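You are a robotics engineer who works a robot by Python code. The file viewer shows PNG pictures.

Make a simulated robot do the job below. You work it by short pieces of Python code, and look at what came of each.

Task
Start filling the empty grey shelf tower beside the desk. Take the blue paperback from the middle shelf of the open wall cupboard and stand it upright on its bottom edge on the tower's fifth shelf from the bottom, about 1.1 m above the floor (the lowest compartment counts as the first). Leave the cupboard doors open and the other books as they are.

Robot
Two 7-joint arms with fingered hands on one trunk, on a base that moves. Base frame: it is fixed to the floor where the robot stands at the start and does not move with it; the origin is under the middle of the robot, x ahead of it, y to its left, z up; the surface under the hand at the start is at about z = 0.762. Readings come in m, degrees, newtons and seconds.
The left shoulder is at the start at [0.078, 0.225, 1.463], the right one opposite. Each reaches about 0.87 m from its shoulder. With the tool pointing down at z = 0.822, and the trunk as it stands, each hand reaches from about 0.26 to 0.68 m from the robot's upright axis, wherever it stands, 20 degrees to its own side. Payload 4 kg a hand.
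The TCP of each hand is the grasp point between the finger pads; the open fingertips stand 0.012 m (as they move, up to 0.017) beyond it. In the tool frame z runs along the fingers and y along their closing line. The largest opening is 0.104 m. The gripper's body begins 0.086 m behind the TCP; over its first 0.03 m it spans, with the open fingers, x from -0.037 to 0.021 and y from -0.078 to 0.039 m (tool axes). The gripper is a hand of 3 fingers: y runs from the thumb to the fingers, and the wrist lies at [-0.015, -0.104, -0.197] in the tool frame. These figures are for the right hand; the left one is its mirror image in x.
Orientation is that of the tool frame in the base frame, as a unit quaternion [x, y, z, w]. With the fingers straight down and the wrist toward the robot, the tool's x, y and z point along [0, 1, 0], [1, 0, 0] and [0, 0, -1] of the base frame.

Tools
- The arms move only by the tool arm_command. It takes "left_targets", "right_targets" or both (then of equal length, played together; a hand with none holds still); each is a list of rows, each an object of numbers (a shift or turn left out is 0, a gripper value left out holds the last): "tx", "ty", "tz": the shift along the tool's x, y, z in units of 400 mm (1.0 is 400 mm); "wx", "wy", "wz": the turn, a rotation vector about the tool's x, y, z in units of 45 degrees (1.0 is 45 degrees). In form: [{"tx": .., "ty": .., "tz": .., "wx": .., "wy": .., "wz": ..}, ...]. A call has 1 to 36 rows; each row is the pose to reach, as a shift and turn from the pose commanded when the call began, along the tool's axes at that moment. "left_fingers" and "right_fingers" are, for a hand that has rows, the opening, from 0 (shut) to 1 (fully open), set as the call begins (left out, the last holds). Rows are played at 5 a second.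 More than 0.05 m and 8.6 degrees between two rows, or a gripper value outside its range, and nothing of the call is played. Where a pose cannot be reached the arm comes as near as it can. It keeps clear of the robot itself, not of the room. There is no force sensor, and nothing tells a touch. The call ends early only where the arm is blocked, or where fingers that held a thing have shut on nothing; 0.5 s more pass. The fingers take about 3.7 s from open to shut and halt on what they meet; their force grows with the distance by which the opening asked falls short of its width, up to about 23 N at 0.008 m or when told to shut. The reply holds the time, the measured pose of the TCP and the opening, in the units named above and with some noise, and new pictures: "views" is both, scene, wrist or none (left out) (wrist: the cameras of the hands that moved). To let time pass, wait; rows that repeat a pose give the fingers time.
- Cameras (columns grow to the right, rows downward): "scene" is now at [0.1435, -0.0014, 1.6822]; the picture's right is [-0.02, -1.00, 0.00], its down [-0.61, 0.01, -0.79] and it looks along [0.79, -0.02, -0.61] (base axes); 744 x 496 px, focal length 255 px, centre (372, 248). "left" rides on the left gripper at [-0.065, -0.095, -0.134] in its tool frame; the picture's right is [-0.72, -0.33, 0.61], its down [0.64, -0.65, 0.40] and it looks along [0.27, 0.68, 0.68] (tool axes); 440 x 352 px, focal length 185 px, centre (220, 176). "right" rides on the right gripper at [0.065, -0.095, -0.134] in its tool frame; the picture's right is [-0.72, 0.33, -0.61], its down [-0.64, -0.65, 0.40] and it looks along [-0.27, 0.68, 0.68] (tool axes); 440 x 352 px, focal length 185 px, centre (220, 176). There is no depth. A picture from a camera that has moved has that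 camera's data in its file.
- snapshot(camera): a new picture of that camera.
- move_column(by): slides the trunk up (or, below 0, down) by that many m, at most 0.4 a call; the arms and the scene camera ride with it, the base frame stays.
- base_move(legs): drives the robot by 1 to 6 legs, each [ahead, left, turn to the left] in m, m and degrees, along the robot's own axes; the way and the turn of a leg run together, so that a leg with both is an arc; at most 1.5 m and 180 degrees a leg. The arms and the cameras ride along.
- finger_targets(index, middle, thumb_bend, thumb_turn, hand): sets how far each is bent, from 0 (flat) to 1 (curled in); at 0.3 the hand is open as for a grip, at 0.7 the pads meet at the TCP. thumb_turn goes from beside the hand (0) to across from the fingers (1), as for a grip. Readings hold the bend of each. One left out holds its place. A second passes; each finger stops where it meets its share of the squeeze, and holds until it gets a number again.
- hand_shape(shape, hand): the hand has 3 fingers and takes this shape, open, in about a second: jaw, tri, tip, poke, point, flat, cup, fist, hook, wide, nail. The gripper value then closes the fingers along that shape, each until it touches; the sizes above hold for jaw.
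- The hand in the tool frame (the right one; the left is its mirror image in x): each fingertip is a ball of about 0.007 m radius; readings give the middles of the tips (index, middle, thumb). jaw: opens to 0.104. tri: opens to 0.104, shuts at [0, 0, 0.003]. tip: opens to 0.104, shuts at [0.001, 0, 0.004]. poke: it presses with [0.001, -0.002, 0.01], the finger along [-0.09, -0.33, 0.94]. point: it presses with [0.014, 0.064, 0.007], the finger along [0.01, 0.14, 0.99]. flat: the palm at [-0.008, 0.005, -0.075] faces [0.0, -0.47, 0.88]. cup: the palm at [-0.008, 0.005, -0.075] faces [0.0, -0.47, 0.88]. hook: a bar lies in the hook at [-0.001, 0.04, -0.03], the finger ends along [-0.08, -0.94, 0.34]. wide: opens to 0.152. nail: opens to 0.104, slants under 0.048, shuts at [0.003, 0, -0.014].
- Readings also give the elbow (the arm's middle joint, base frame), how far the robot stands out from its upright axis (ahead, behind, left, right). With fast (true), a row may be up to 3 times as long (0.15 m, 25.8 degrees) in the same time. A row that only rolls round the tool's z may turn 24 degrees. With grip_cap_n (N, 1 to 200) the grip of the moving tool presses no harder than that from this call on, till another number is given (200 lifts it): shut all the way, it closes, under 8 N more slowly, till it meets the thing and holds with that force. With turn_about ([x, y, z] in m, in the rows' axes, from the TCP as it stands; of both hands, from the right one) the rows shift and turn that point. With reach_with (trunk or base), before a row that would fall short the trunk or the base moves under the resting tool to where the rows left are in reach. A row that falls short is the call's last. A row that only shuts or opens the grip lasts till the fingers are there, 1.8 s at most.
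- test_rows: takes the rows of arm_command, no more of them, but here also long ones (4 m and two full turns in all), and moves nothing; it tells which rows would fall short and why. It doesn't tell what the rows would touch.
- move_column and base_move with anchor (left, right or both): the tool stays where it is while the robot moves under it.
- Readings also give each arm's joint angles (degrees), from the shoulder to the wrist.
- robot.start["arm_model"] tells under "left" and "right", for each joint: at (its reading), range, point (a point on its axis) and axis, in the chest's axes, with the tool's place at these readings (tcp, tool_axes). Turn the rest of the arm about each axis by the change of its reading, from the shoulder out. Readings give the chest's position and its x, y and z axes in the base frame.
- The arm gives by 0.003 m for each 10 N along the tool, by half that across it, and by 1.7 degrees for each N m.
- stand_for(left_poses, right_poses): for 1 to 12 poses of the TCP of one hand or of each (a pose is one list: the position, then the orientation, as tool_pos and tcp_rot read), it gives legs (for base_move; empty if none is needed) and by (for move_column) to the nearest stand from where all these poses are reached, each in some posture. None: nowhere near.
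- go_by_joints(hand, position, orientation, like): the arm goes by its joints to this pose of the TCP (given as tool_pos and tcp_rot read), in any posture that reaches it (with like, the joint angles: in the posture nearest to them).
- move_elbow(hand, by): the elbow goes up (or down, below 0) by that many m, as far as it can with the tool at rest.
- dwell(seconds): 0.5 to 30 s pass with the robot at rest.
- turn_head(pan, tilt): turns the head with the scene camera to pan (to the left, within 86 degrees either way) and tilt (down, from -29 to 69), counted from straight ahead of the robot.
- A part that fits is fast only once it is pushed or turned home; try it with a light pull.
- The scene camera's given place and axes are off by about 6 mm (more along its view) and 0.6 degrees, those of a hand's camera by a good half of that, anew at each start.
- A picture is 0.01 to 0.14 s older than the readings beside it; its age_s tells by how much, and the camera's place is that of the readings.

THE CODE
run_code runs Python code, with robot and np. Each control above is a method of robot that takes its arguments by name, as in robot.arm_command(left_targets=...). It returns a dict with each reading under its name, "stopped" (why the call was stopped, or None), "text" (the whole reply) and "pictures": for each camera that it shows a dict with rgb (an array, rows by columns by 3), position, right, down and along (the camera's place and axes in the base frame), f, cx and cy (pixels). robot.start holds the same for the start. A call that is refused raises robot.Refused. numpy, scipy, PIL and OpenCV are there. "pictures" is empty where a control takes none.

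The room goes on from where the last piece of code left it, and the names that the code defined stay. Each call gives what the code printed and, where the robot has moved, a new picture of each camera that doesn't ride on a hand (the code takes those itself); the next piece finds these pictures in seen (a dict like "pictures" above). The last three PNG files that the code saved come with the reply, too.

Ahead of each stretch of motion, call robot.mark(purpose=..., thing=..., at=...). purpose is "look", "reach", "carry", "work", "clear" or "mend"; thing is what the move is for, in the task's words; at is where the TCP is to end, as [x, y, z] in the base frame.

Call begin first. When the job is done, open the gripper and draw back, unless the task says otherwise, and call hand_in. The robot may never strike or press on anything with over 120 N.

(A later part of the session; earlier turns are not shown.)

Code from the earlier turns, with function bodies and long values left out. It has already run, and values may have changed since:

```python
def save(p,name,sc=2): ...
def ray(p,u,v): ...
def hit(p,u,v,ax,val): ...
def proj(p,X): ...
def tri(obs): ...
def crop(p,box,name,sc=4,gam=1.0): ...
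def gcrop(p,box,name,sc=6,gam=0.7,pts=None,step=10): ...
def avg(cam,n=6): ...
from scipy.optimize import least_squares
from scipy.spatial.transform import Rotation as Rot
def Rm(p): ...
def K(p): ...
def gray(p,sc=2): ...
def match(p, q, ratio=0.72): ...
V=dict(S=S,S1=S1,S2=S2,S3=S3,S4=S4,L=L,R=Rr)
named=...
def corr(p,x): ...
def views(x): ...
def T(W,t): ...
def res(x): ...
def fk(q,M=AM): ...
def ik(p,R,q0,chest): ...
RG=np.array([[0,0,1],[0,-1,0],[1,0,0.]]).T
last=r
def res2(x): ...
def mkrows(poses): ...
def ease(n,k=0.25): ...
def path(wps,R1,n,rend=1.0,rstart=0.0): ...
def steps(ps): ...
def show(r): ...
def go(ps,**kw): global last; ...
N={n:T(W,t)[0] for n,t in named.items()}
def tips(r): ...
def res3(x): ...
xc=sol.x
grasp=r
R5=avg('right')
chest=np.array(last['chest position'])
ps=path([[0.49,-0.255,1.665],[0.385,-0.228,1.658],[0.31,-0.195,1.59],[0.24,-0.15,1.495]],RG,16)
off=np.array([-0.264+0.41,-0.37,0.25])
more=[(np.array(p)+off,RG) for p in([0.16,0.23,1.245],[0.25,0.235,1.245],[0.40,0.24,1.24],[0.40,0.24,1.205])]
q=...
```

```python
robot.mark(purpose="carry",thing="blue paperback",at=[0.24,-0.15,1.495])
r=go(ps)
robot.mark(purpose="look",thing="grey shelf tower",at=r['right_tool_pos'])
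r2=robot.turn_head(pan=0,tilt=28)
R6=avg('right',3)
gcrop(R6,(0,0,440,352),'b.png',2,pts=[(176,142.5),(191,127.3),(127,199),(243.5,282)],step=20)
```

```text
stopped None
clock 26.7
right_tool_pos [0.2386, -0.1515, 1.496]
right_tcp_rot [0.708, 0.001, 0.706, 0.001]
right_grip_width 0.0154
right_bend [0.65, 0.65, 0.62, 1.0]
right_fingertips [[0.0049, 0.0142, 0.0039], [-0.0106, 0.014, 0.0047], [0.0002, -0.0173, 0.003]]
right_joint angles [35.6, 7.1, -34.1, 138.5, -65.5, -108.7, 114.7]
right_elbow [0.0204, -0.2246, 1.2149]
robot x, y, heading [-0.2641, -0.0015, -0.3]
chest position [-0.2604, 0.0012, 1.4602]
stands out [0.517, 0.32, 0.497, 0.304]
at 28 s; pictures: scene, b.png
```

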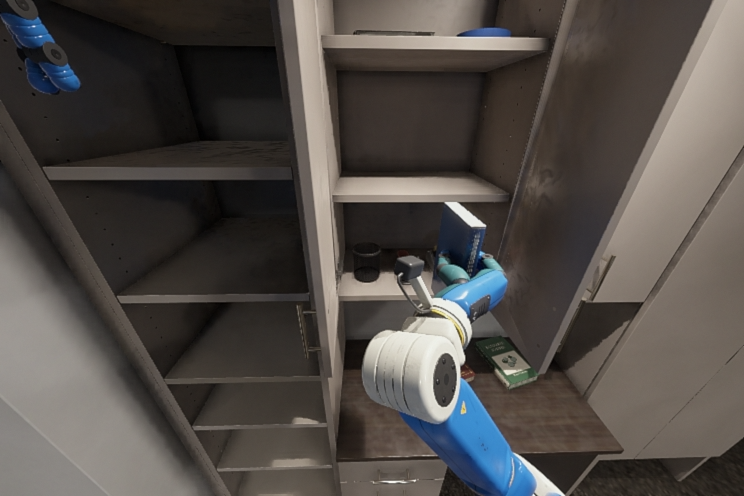

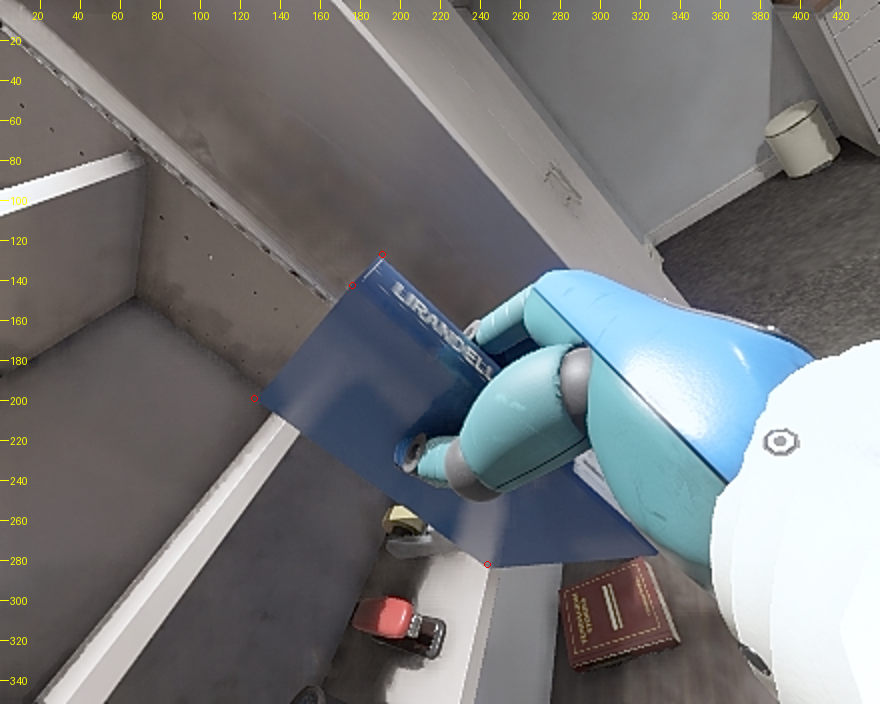

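```python
S9=avg('scene',3);V['S9']=S9
robot.mark(purpose="carry",thing="blue paperback",at=[0.095,0.23,1.245])
r=robot.base_move(legs=[[-0.15,0.11,0],[0,0.27,0]]);last=r;show(r)
S10=avg('scene',3);V['S10']=S10
L2=avg('left',2);V['L2']=L2
crop(S10,(0,0,744,496),'a.png',2,0.7);crop(L2,(0,0,440,352),'b.png',2,0.7)
```

```text
stopped None
clock 31.8
right_tool_pos [0.0923, 0.2352, 1.4946]
right_tcp_rot [0.708, 0.003, 0.706, 0.001]
right_grip_width 0.015
right_bend [0.66, 0.65, 0.62, 1.0]
right_fingertips [[0.005, 0.0131, 0.0035], [-0.0106, 0.014, 0.0047], [0.0003, -0.017, 0.0036]]
right_joint angles [35.5, 7.1, -34.2, 138.4, -65.5, -108.6, 114.8]
right_elbow [-0.1269, 0.1594, 1.214]
robot x, y, heading [-0.4081, 0.3875, -0.5]
chest position [-0.4065, 0.3886, 1.4607]
stands out [0.517, 0.327, 0.501, 0.301]
at 32 s; pictures: scene, a.png, b.png
```

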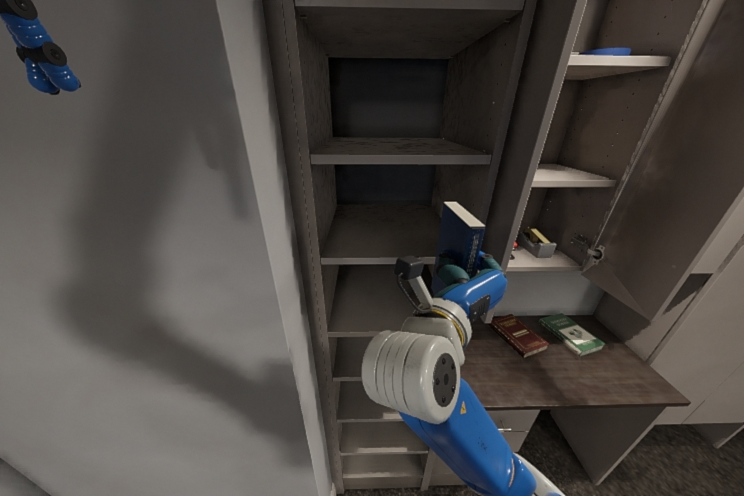

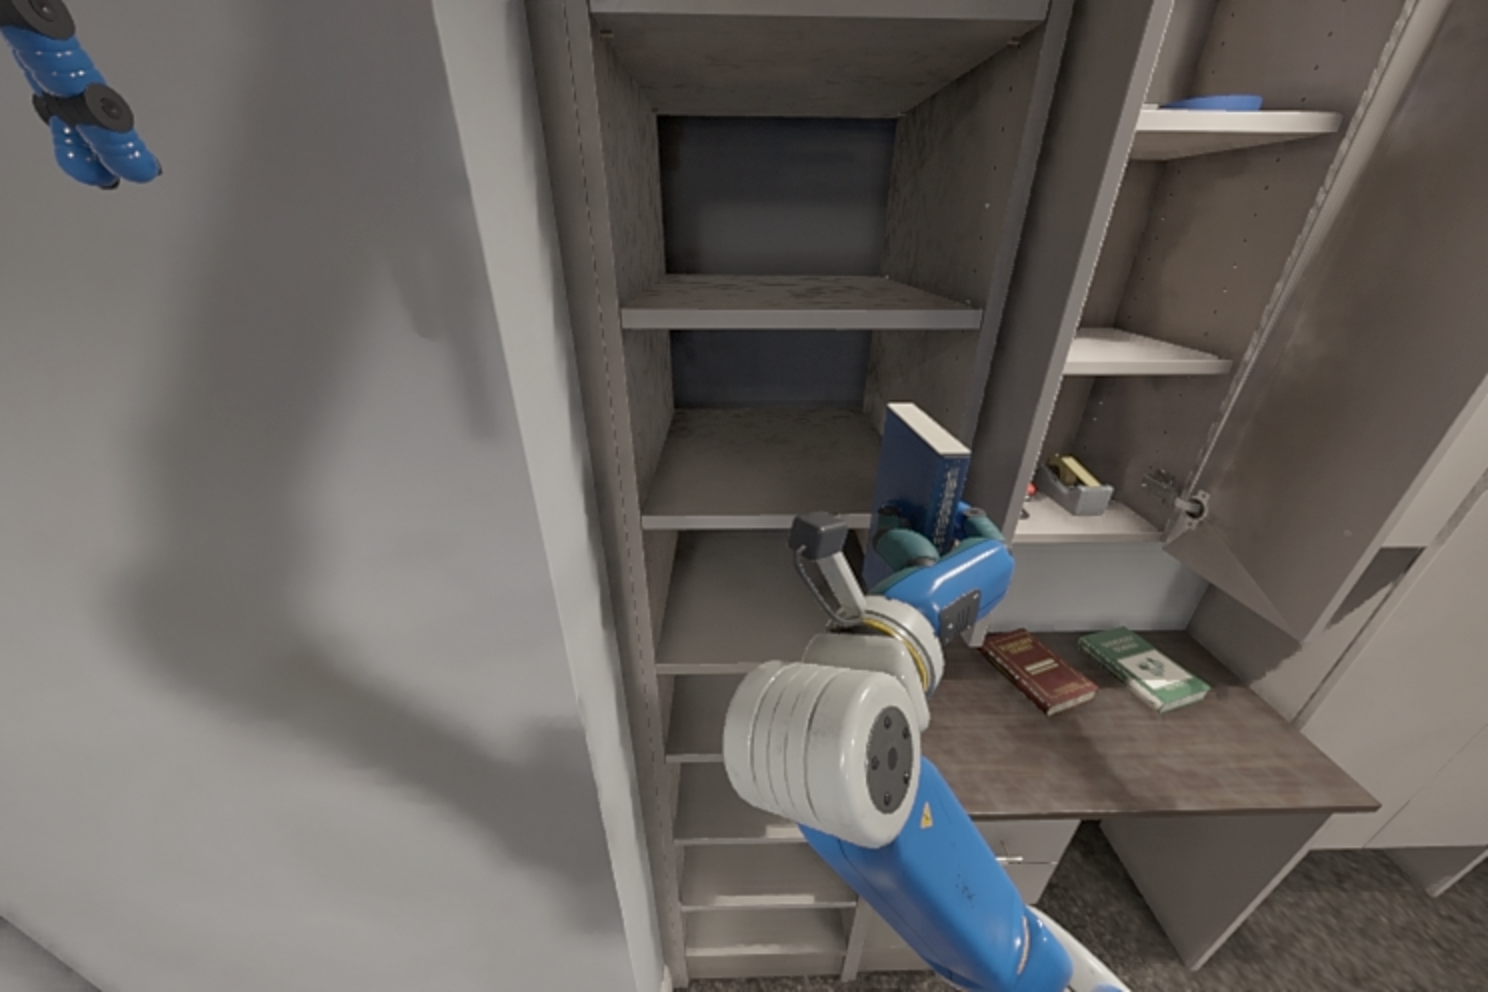

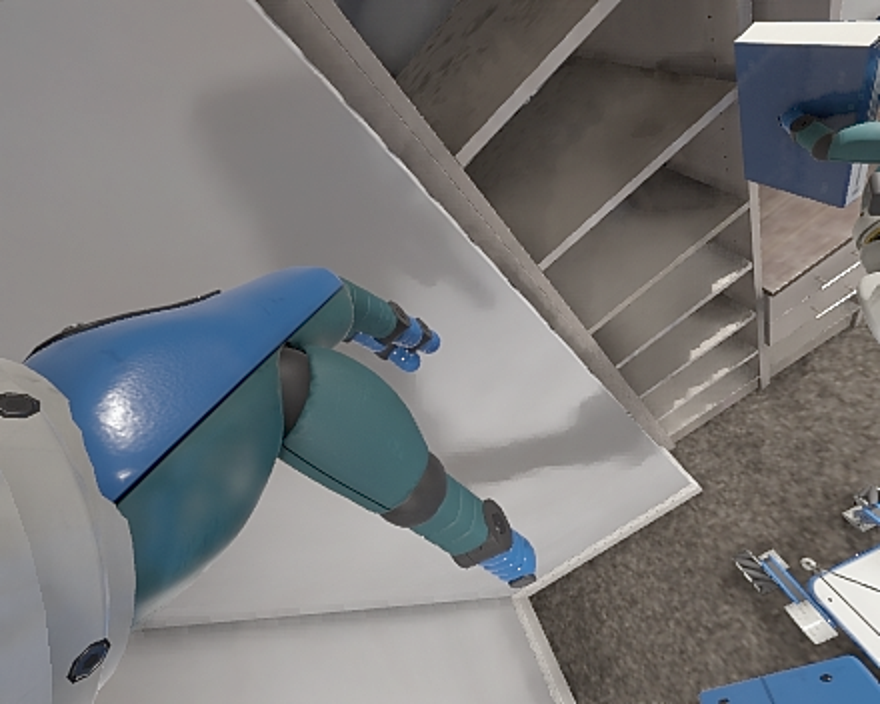

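```python
r=robot.move_column(by=-0.25);last=r;show(r)
S11=avg('scene');V['S11']=S11
L3=avg('left');V['L3']=L3
R7=avg('right');V['R7']=R7
W=views(xc)
pts=[N[k] for k in('Al','Bl','Cl','Ar','Br','Cr')]
gcrop(S11,(290,140,520,340),'a.png',6,pts=[proj(W['S11'],x) for x in pts])
gcrop(L3,(220,0,440,150),'b.png',6,pts=[proj(W['L3'],x) for x in pts])
gcrop(R7,(110,110,350,300),'c.png',6,pts=[(176,142.5),(191,127.3),(127,199),(243.5,282)])
```

```text
stopped None
clock 35.3
right_tool_pos [0.0926, 0.232, 1.2453]
right_tcp_rot [0.708, 0.002, 0.706, 0.001]
right_grip_width 0.015
right_bend [0.66, 0.65, 0.62, 1.0]
right_fingertips [[0.005, 0.0131, 0.0035], [-0.0106, 0.014, 0.0047], [0.0003, -0.017, 0.0036]]
right_joint angles [35.7, 7.1, -34.0, 138.3, -65.4, -108.7, 114.7]
right_elbow [-0.1246, 0.1564, 0.9654]
robot x, y, heading [-0.4076, 0.3847, -0.3]
chest position [-0.4073, 0.3837, 1.2104]
stands out [0.518, 0.327, 0.496, 0.304]
at 35 s; pictures: scene, a.png, b.png, c.png
```

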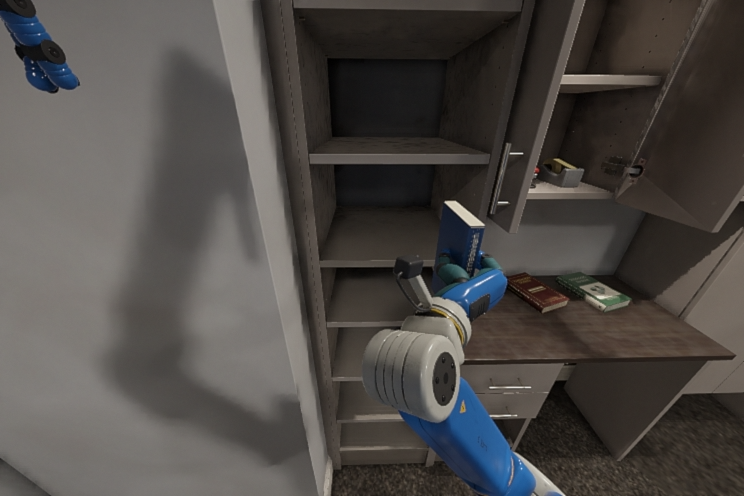

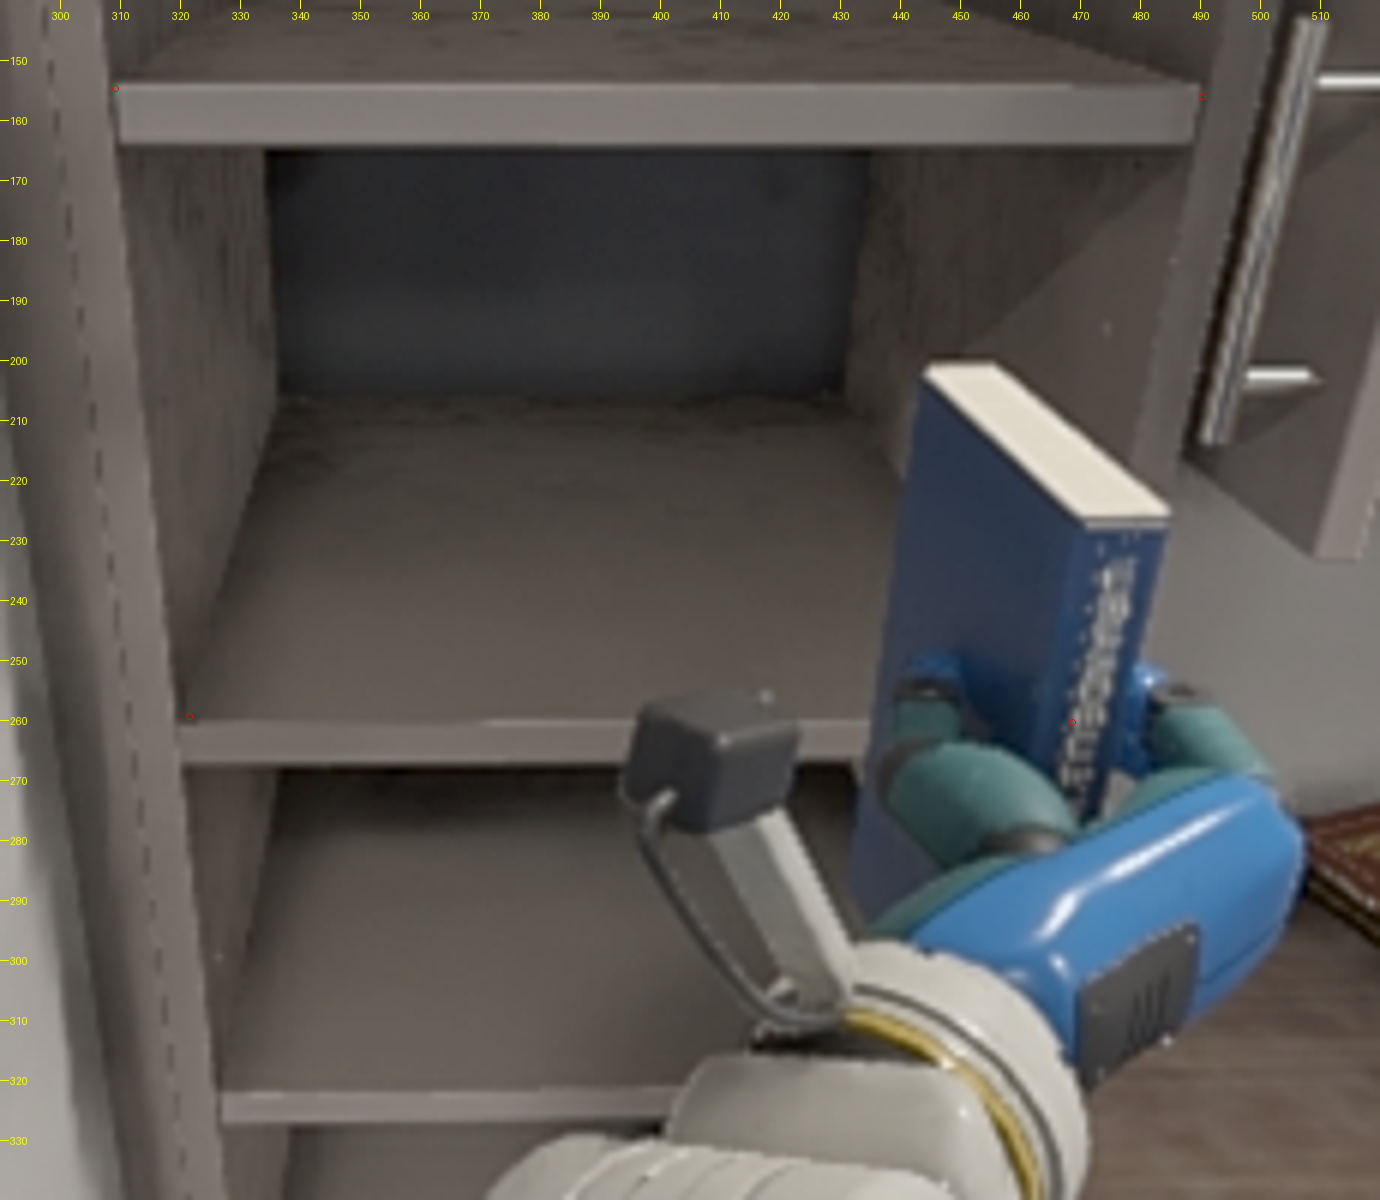

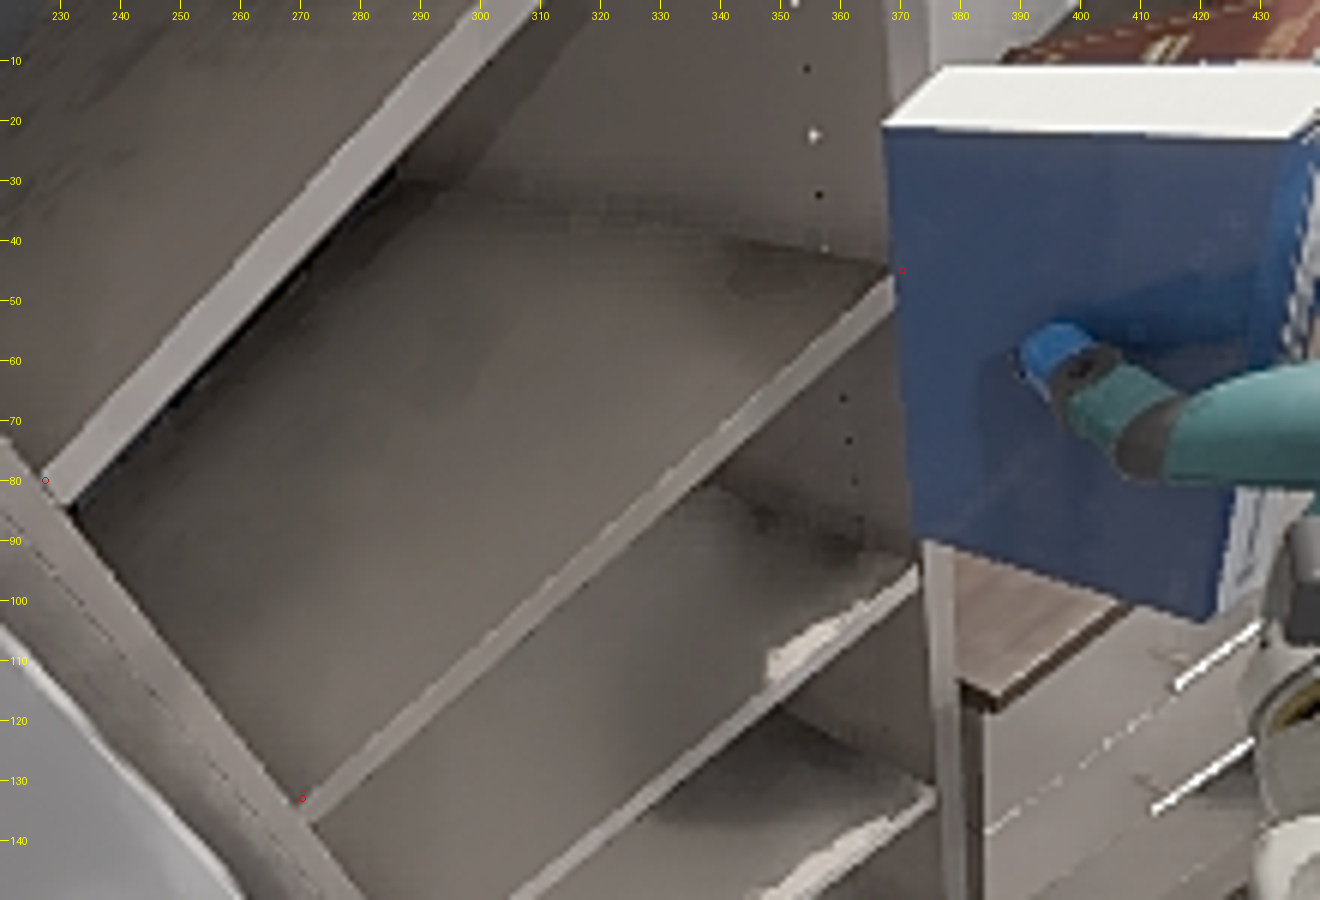

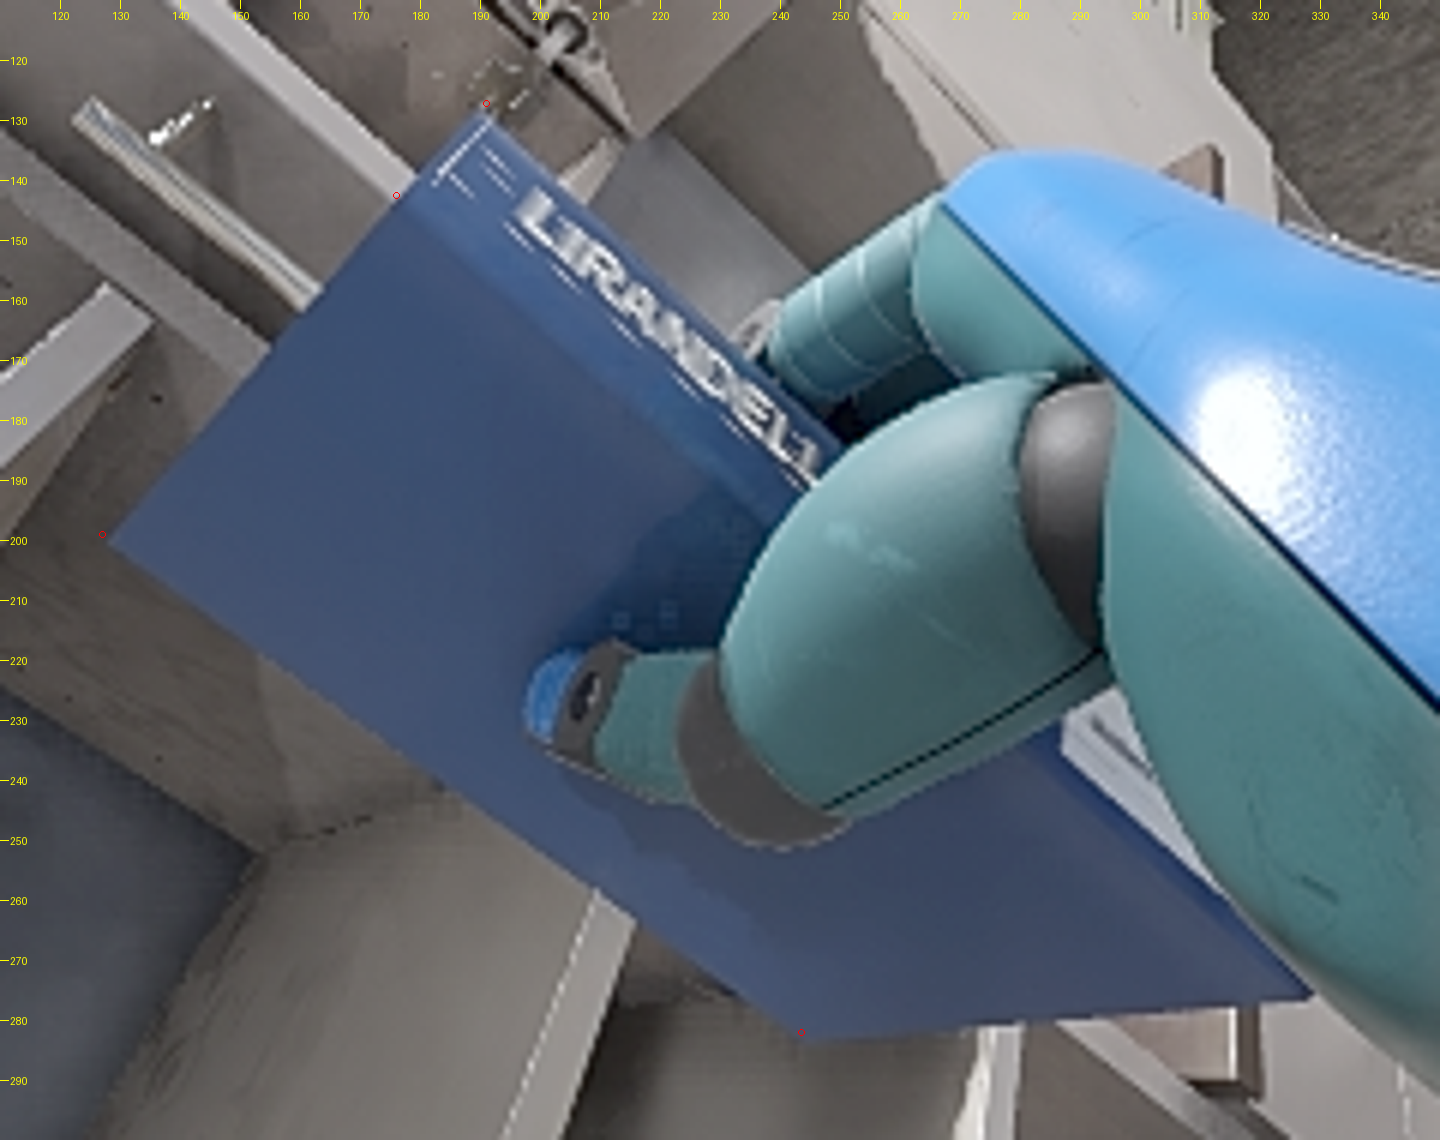

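```python
named['Bl']+=[('S11',309.3,153.8),('L3',226.5,78.7),('S10',320.8,257.7),('S9',116.5,295.8)]
named['Br']+=[('S11',490.3,154.4),('R7',127.7,157)]
named['Cl']+=[('S11',319.7,260),('L3',269,134.5),('S10',327.8,332),('S9',164,379)]
named['Bru']=[('S11',488.7,164),('R7',135.3,163.3)]
named['Cbr']=[('S11',430.5,205.8),('R7',153,252)]
named['ktb']=[('S11',443.7,201.3),('L3',366.8,20.6),('R7',127.7,200)]
named['ktl']=[('S11',469.3,227),('L3',433.3,23),('R7',176,144)]
named['kbb']=[('S11',431.7,289),('L3',372,89.3),('R7',244,283.4)]
named['kbl']=[('L3',420.5,103.5),('R7',328.3,276.2)]
named['ktr']=[('S11',485,226),('R7',190.7,128.2)]
named['ktbr']=[('S11',455.7,200.6),('L3',377,10.7)]
sol=least_squares(res3,xc,loss='soft_l1',x_scale=0.005);xc=sol.x
print(xc.reshape(3,6),np.median(np.abs(sol.fun)),sol.fun[-5:])
W=views(xc)
for n,t in named.items(): 
    X,e=T(W,t);N[n]=X
    if n[0] in 'ABCk' or n in('bl','bb','tl','tb','mr','ml'):print(n,X,np.abs(e).max().round(2))
xf=N['Br'][0]
print('C edge',hit(W['R7'],209,258,0,xf),hit(W['R7'],193,299,0,xf),hit(W['L3'],367,46,0,xf),hit(W['S11'],430,260,0,xf))
print(hit(W['R7'],185,242.5,1,N['Br'][1]))
```

```text
[[ 0.0048  0.0052 -0.0003  0.0088  0.0129 -0.0007]
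 [ 0.0004  0.0005 -0.0022 -0.0015 -0.0084  0.0004]
 [ 0.0014 -0.002  -0.0072 -0.007  -0.0064 -0.0023]] 0.2014365860496999 [ 0.1498 -0.962   0.837  -0.8556 -1.0284]
bl [ 0.5191 -0.2603  1.5308] 0.45
tl [ 0.5218 -0.2583  1.7073] 0.99
tb [ 0.6333 -0.2551  1.7069] 0.86
bb [ 0.628  -0.2541  1.5311] 0.94
mr [ 0.4714 -0.3418  1.5278] 0.54
ml [0.4733 0.0759 1.5243] 0.77
Al [0.3    0.4981 1.6183] 0.71
Bl [0.3009 0.4983 1.3691] 1.12
Cl [0.3031 0.4994 1.1103] 1.11
Ar [0.3029 0.1155 1.6179] 0.32
Br [0.3028 0.1171 1.3703] 0.72
Cr [0.3045 0.1158 1.1083] 0.35
Bru [0.2974 0.1203 1.3517] 0.68
Cbr [0.7447 0.1175 1.1113] 0.15
ktb [0.1535 0.2487 1.3143] 0.39
ktl [0.0445 0.2442 1.3143] 1.2
kbb [0.1589 0.246  1.1288] 1.37
kbl [0.0505 0.2355 1.124 ] 0.49
ktr [0.0427 0.2247 1.315 ] 0.26
ktbr [0.1538 0.2283 1.315 ] 0.23
C edge [0.3028 0.1868 1.1138] [0.3028 0.2652 1.1133] [0.3028 0.1266 1.1153] [0.3028 0.2163 1.1113]
[0.4839 0.1171 1.1086]
at 35 s; pictures: none, as the robot has not moved
```

```python
cmd=dict(p=np.array(last['right_tool_pos']),R=Rot.from_quat(last['right_tcp_rot']).as_matrix())
RP=Rot.from_quat(grasp['right_tcp_rot']).as_matrix()
robot.mark(purpose="carry",thing="blue paperback",at=[0.40,0.232,1.223])
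ps=path([[0.21,0.232,1.252],[0.33,0.232,1.251],[0.385,0.232,1.245],[0.40,0.232,1.233]],RP,14)
print(steps(ps));t=robot.test_rows(right_targets=mkrows(ps))['text'];print(t)
if t.startswith('every row'):
    r=go(ps)
    S12=avg('scene');V['S12']=S12;L4=avg('left');V['L4']=L4;R8=avg('right');V['R8']=R8;W=views(xc)
    gcrop(S12,(370,150,490,280),'a.png',8)
    gcrop(L4,(280,0,400,110),'b.png',8)
    gcrop(R8,(0,0,440,352),'c.png',3,pts=[(176,144),(190.7,128.2),(127.7,200),(244,283.4),(328.3,276.2)],step=20)
```

```text
(np.float64(0.030465549432106744), np.float64(0.02168269431993322))
every row is in reach
right fingertips at the last pose, as now bent (base frame): [[0.404, 0.22, 1.238], [0.404, 0.218, 1.222], [0.403, 0.25, 1.233]]
stopped None
clock 38.4
right_tool_pos [0.3991, 0.2314, 1.2355]
right_tcp_rot [0.708, 0.002, 0.707, 0.001]
right_grip_width 0.015
right_bend [0.66, 0.65, 0.62, 1.0]
right_fingertips [[0.005, 0.0131, 0.0035], [-0.0106, 0.014, 0.0047], [0.0003, -0.017, 0.0036]]
right_joint angles [60.3, 11.3, -22.4, 73.0, -44.9, -78.8, 149.5]
right_elbow [-0.037, 0.1616, 1.0806]
robot x, y, heading [-0.4075, 0.3847, -0.3]
chest position [-0.4075, 0.3844, 1.2114]
stands out [0.824, 0.327, 0.497, 0.3]
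at 38 s; pictures: scene, a.png, b.png, c.png
```

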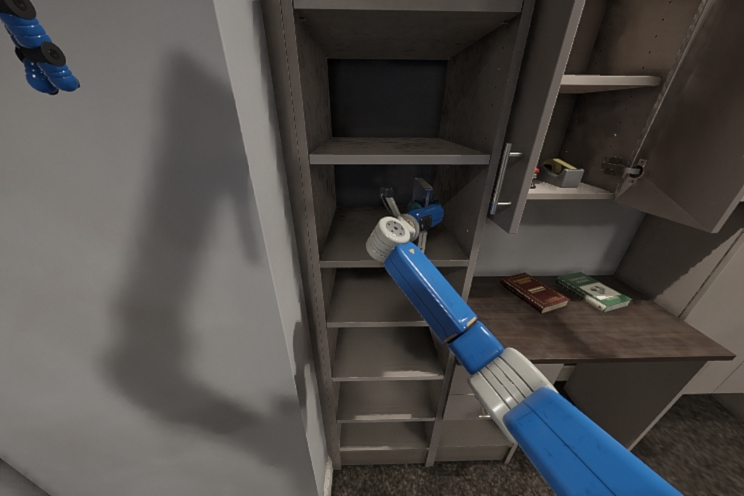

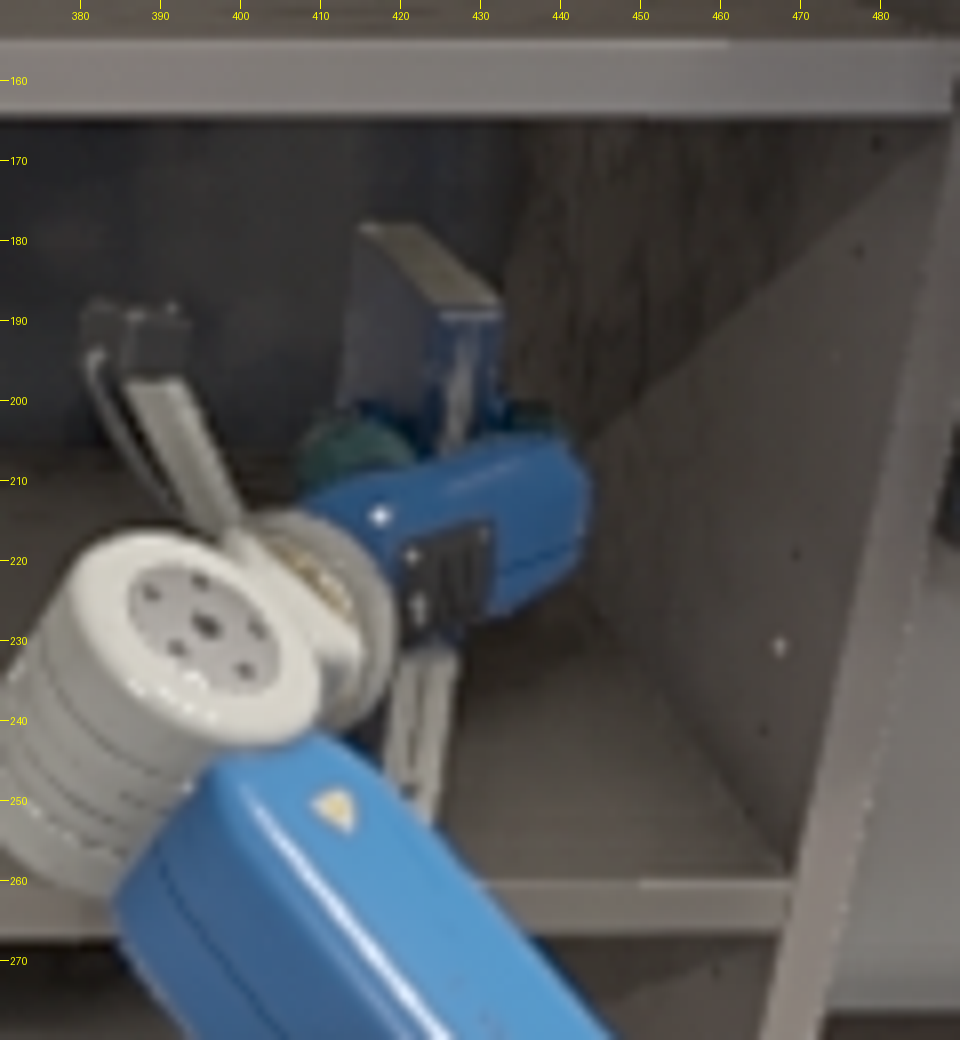

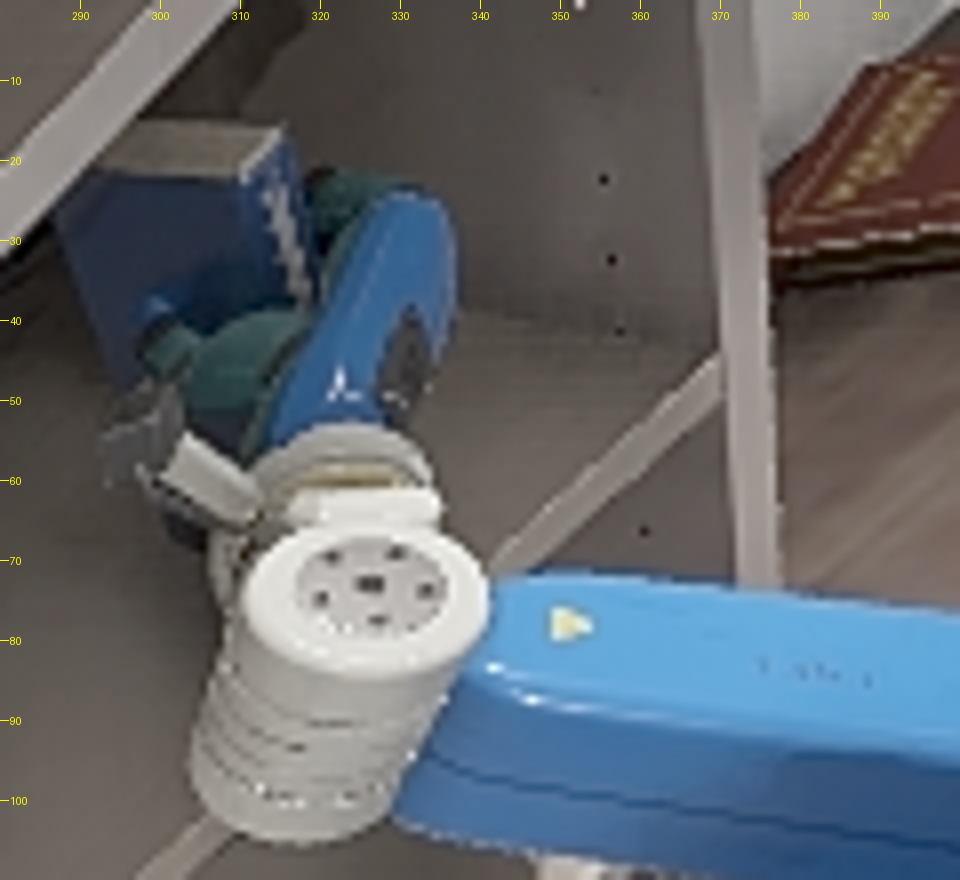

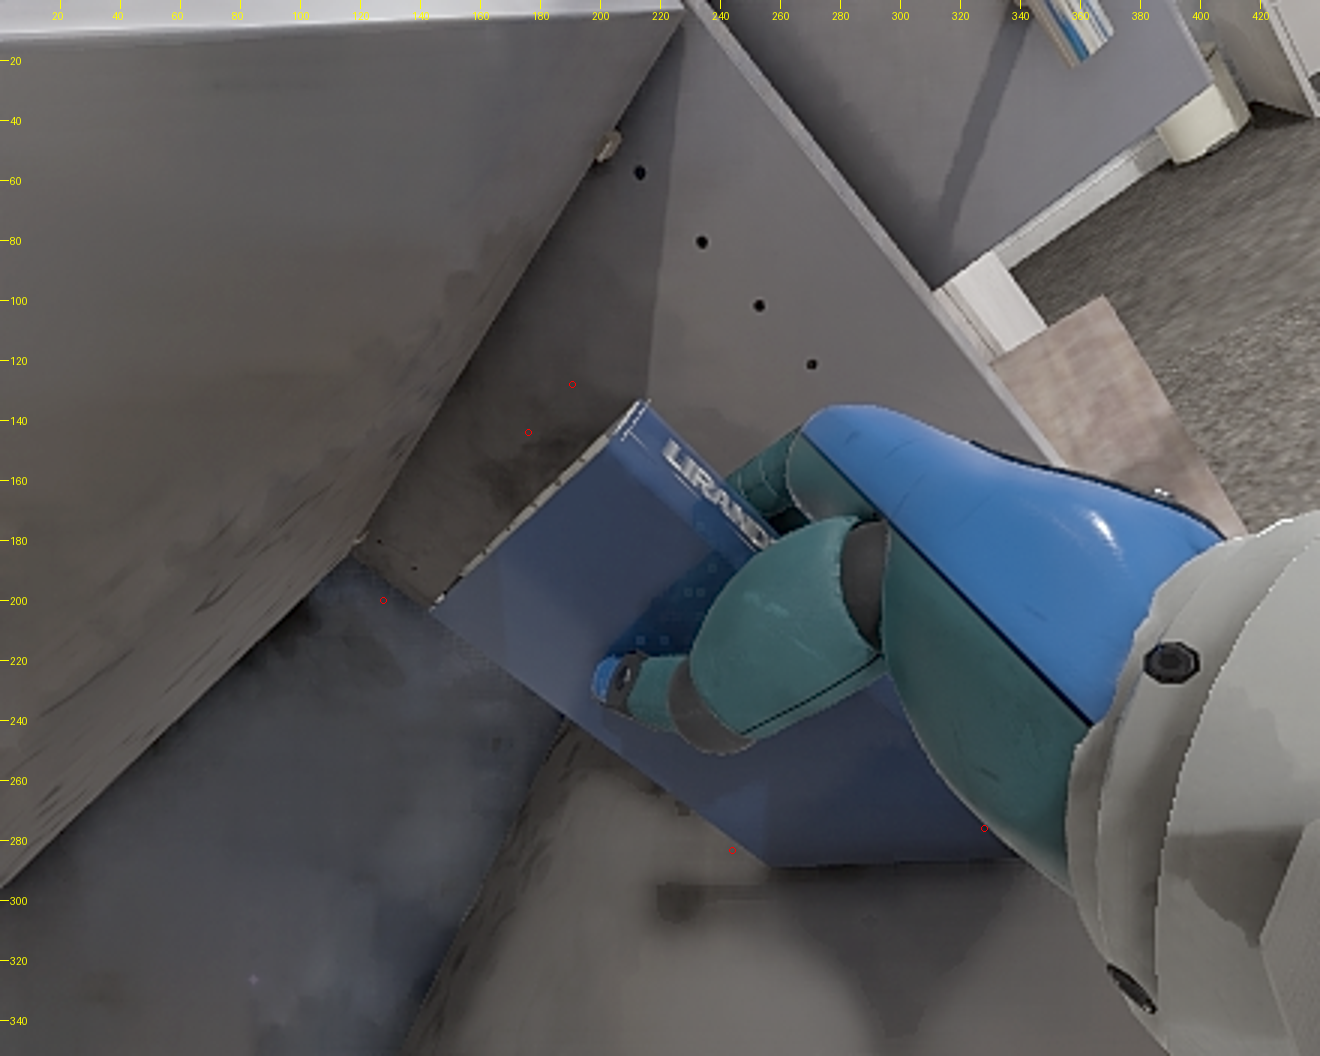

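```python
gcrop(R8,(130,120,360,300),'a.png',6,0.7)
def bookpts(x,dims):
    w,t,h=dims # origin: bottom, spine, left face
    L_=dict(bl=(0,0,0),bb=(w,0,0),tl=(0,0,h),tb=(w,0,h),tr=(0,-t,h),tbr=(w,-t,h),br=(0,-t,0))
    R=Rot.from_rotvec(x[3:6]).as_matrix();return {k:x[:3]+R@np.array(v) for k,v in L_.items()}
obs0=[(k,)+o for k in('bb','tl','tb','tr') for o in named[k]]
obs1=[(k[1:],)+o for k in('kbb','ktl','ktb','ktr','kbl','ktbr') for o in named[k]]
obs2=[('tb','R8',143.3,203),('tl','R8',202.5,147),('tr','R8',215.5,132.7),('bb','R8',256,288.8),('tb','S12',414.8,178.3),('tbr','S12',421.5,178),('tr','S12',432.8,188),('tl','S12',424.2,188.3),('tl','L4',310,22.4),('tr','L4',315.8,15.6)]
def rr(x,obs,dims): 
    B=bookpts(x,dims);return np.concatenate([proj(W[c],B[k])-[u,v] for k,c,u,v in obs])
def f(x): return np.r_[rr(x[0:6],obs0,x[18:]),rr(x[6:12],obs1,x[18:]),rr(x[12:18],obs2,x[18:])]
so=least_squares(f,np.r_[.52,-.258,1.53,0,0,0,.045,.245,1.13,0,0,0,.345,.245,1.115,0,0,0,.11,.02,.18],x_scale=.01)
for i in range(3): print(so.x[6*i:6*i+3],np.degrees(so.x[6*i+3:6*i+6]))
dims=so.x[18:];print(dims,so.fun.round(1))
print(last['text'])
```

```text
[ 0.522  -0.2597  1.5302] [-0.1867  0.1251  2.789 ]
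[0.0436 0.2432 1.1377] [-0.3555  0.196   2.9185]
[0.3414 0.2448 1.112 ] [ 1.0096 -0.4376  2.8578]
[0.1082 0.022  0.1771] [-0.3  0.8 -0.1  0.1 -0.4  0.4 -1.  -0.   0.1 -0.6  0.3  0.3  0.3  0.2
  0.6 -0.  -0.7  0.2  0.6 -0.5  0.1  0.  -0.3 -0.  -0.3 -0.5  0.   0.2
  0.7 -0.2 -0.3  0.6 -0.3  0.2 -0.2  0.  -1.1  0.1 -0.6 -0.2  0.2 -2.1
  1.2 -0.8  0.3  0.   0.2 -1.4  0.2  0.4  0.7  0.  -0.3 -0.3  0.1  0.7
 -0.3  0.6  0.8 -0.9 -0.1  0.6  0.4 -0.5  0.2  1.1  0.4  0.2  0.3  0.3
 -0.4 -0.1  0.7  0.7 -0.7 -0.5  0.4  0.3 -0.1 -0.6  1.  -0.2  0.7  0.1
  0.2 -0.2 -0.7  0.3  0.3  0. ]
clock: 38.4
left_tool_pos: [-0.0929, 0.6067, 1.4688]
left_tcp_rot: [0.708, 0.706, -0.001, 0.002]
left_grip_width: 0.1034
left_shape: jaw
left_bend: [0.3, 0.3, 0.3, 0.97]
left_fingertips: [[-0.0068, 0.0579, 0.0027], [0.01, 0.059, 0.004], [0.0, -0.0591, 0.0022]]
left_joint angles: [22.5, 140.8, 36.0, 96.1, 136.9, -95.1, 37.2]
left_elbow: [-0.3813, 0.7972, 1.4656]
right_tool_pos: [0.3991, 0.2314, 1.2355]
right_tcp_rot: [0.708, 0.002, 0.707, 0.001]
right_grip_width: 0.015
right_shape: jaw
right_bend: [0.66, 0.65, 0.62, 1.0]
right_fingertips: [[0.005, 0.0131, 0.0035], [-0.0106, 0.014, 0.0047], [0.0003, -0.017, 0.0036]]
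right_joint angles: [60.3, 11.3, -22.4, 73.0, -44.9, -78.8, 149.5]
right_elbow: [-0.037, 0.1616, 1.0806]
right joints allow a turn about the tool's z of: [100.0, -360.0]
trunk travel left (down, up): [-0.627, 0.313]
robot x, y, heading: [-0.4075, 0.3847, -0.3]
stands out: [0.824, 0.327, 0.497, 0.3]
chest position: [-0.4075, 0.3844, 1.2114]
chest axes: [[1.0, -0.0052, -0.0023], [0.0052, 1.0, -0.001], [0.0023, 0.001, 1.0]]
head pan, tilt: [-0.1, 28.0]
at 38 s; pictures: a.png
```

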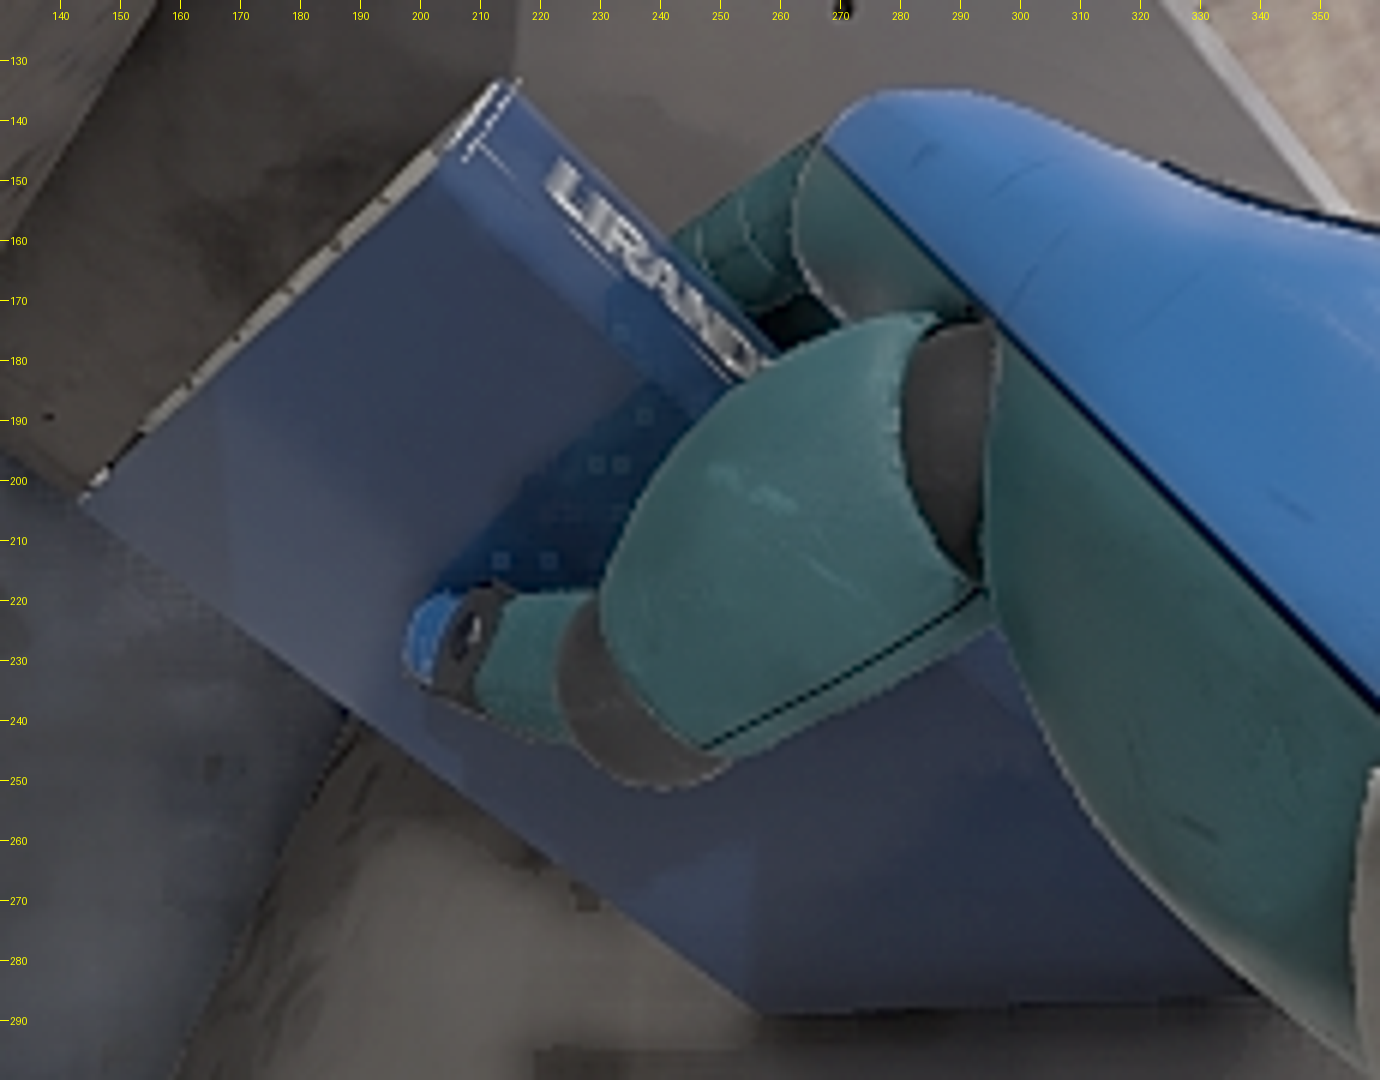

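```python
print(T(W,[('R8',188.5,238.5),('R7',153,252)]),T(W,[('S12',469,259.8),('L4',370,43.7)]))
robot.mark(purpose="carry",thing="blue paperback",at=[0.40,0.232,1.2315])
r=go([(cmd['p']+[0,0,-0.002],cmd['R']),(cmd['p']+[0,0,-0.0035],cmd['R'])])
S13=avg('scene');V['S13']=S13;L5=avg('left');V['L5']=L5;R9=avg('right');V['R9']=R9;W=views(xc)
B=bookpts(so.x[12:18],dims)
gcrop(S13,(370,150,490,280),'a.png',8,pts=[proj(W['S13'],x) for x in B.values()])
gcrop(L5,(280,0,400,110),'b.png',8,pts=[proj(W['L5'],x) for x in B.values()])
gcrop(R9,(130,120,360,300),'c.png',6,pts=[proj(W['R9'],x) for x in B.values()])
```

```text
(array([0.7588, 0.115 , 1.107 ]), [array([-0.1128, -0.3562]), array([0.0874, 0.2719])]) (array([0.3066, 0.1133, 1.1105]), [array([ 0.0537, -0.0149]), array([-0.0038,  0.0403])])
stopped None
clock 39.0
right_tool_pos [0.4, 0.2317, 1.23]
right_tcp_rot [0.708, 0.002, 0.706, 0.001]
right_grip_width 0.015
right_bend [0.66, 0.65, 0.62, 1.0]
right_fingertips [[0.0052, 0.0144, 0.0041], [-0.0106, 0.014, 0.0047], [0.0003, -0.017, 0.0036]]
right_joint angles [60.0, 11.3, -22.5, 72.8, -45.1, -78.6, 149.8]
right_elbow [-0.0329, 0.1631, 1.0783]
robot x, y, heading [-0.4076, 0.3847, -0.3]
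chest position [-0.4076, 0.3844, 1.2114]
stands out [0.824, 0.327, 0.497, 0.3]
at 39 s; pictures: scene, a.png, b.png, c.png
```

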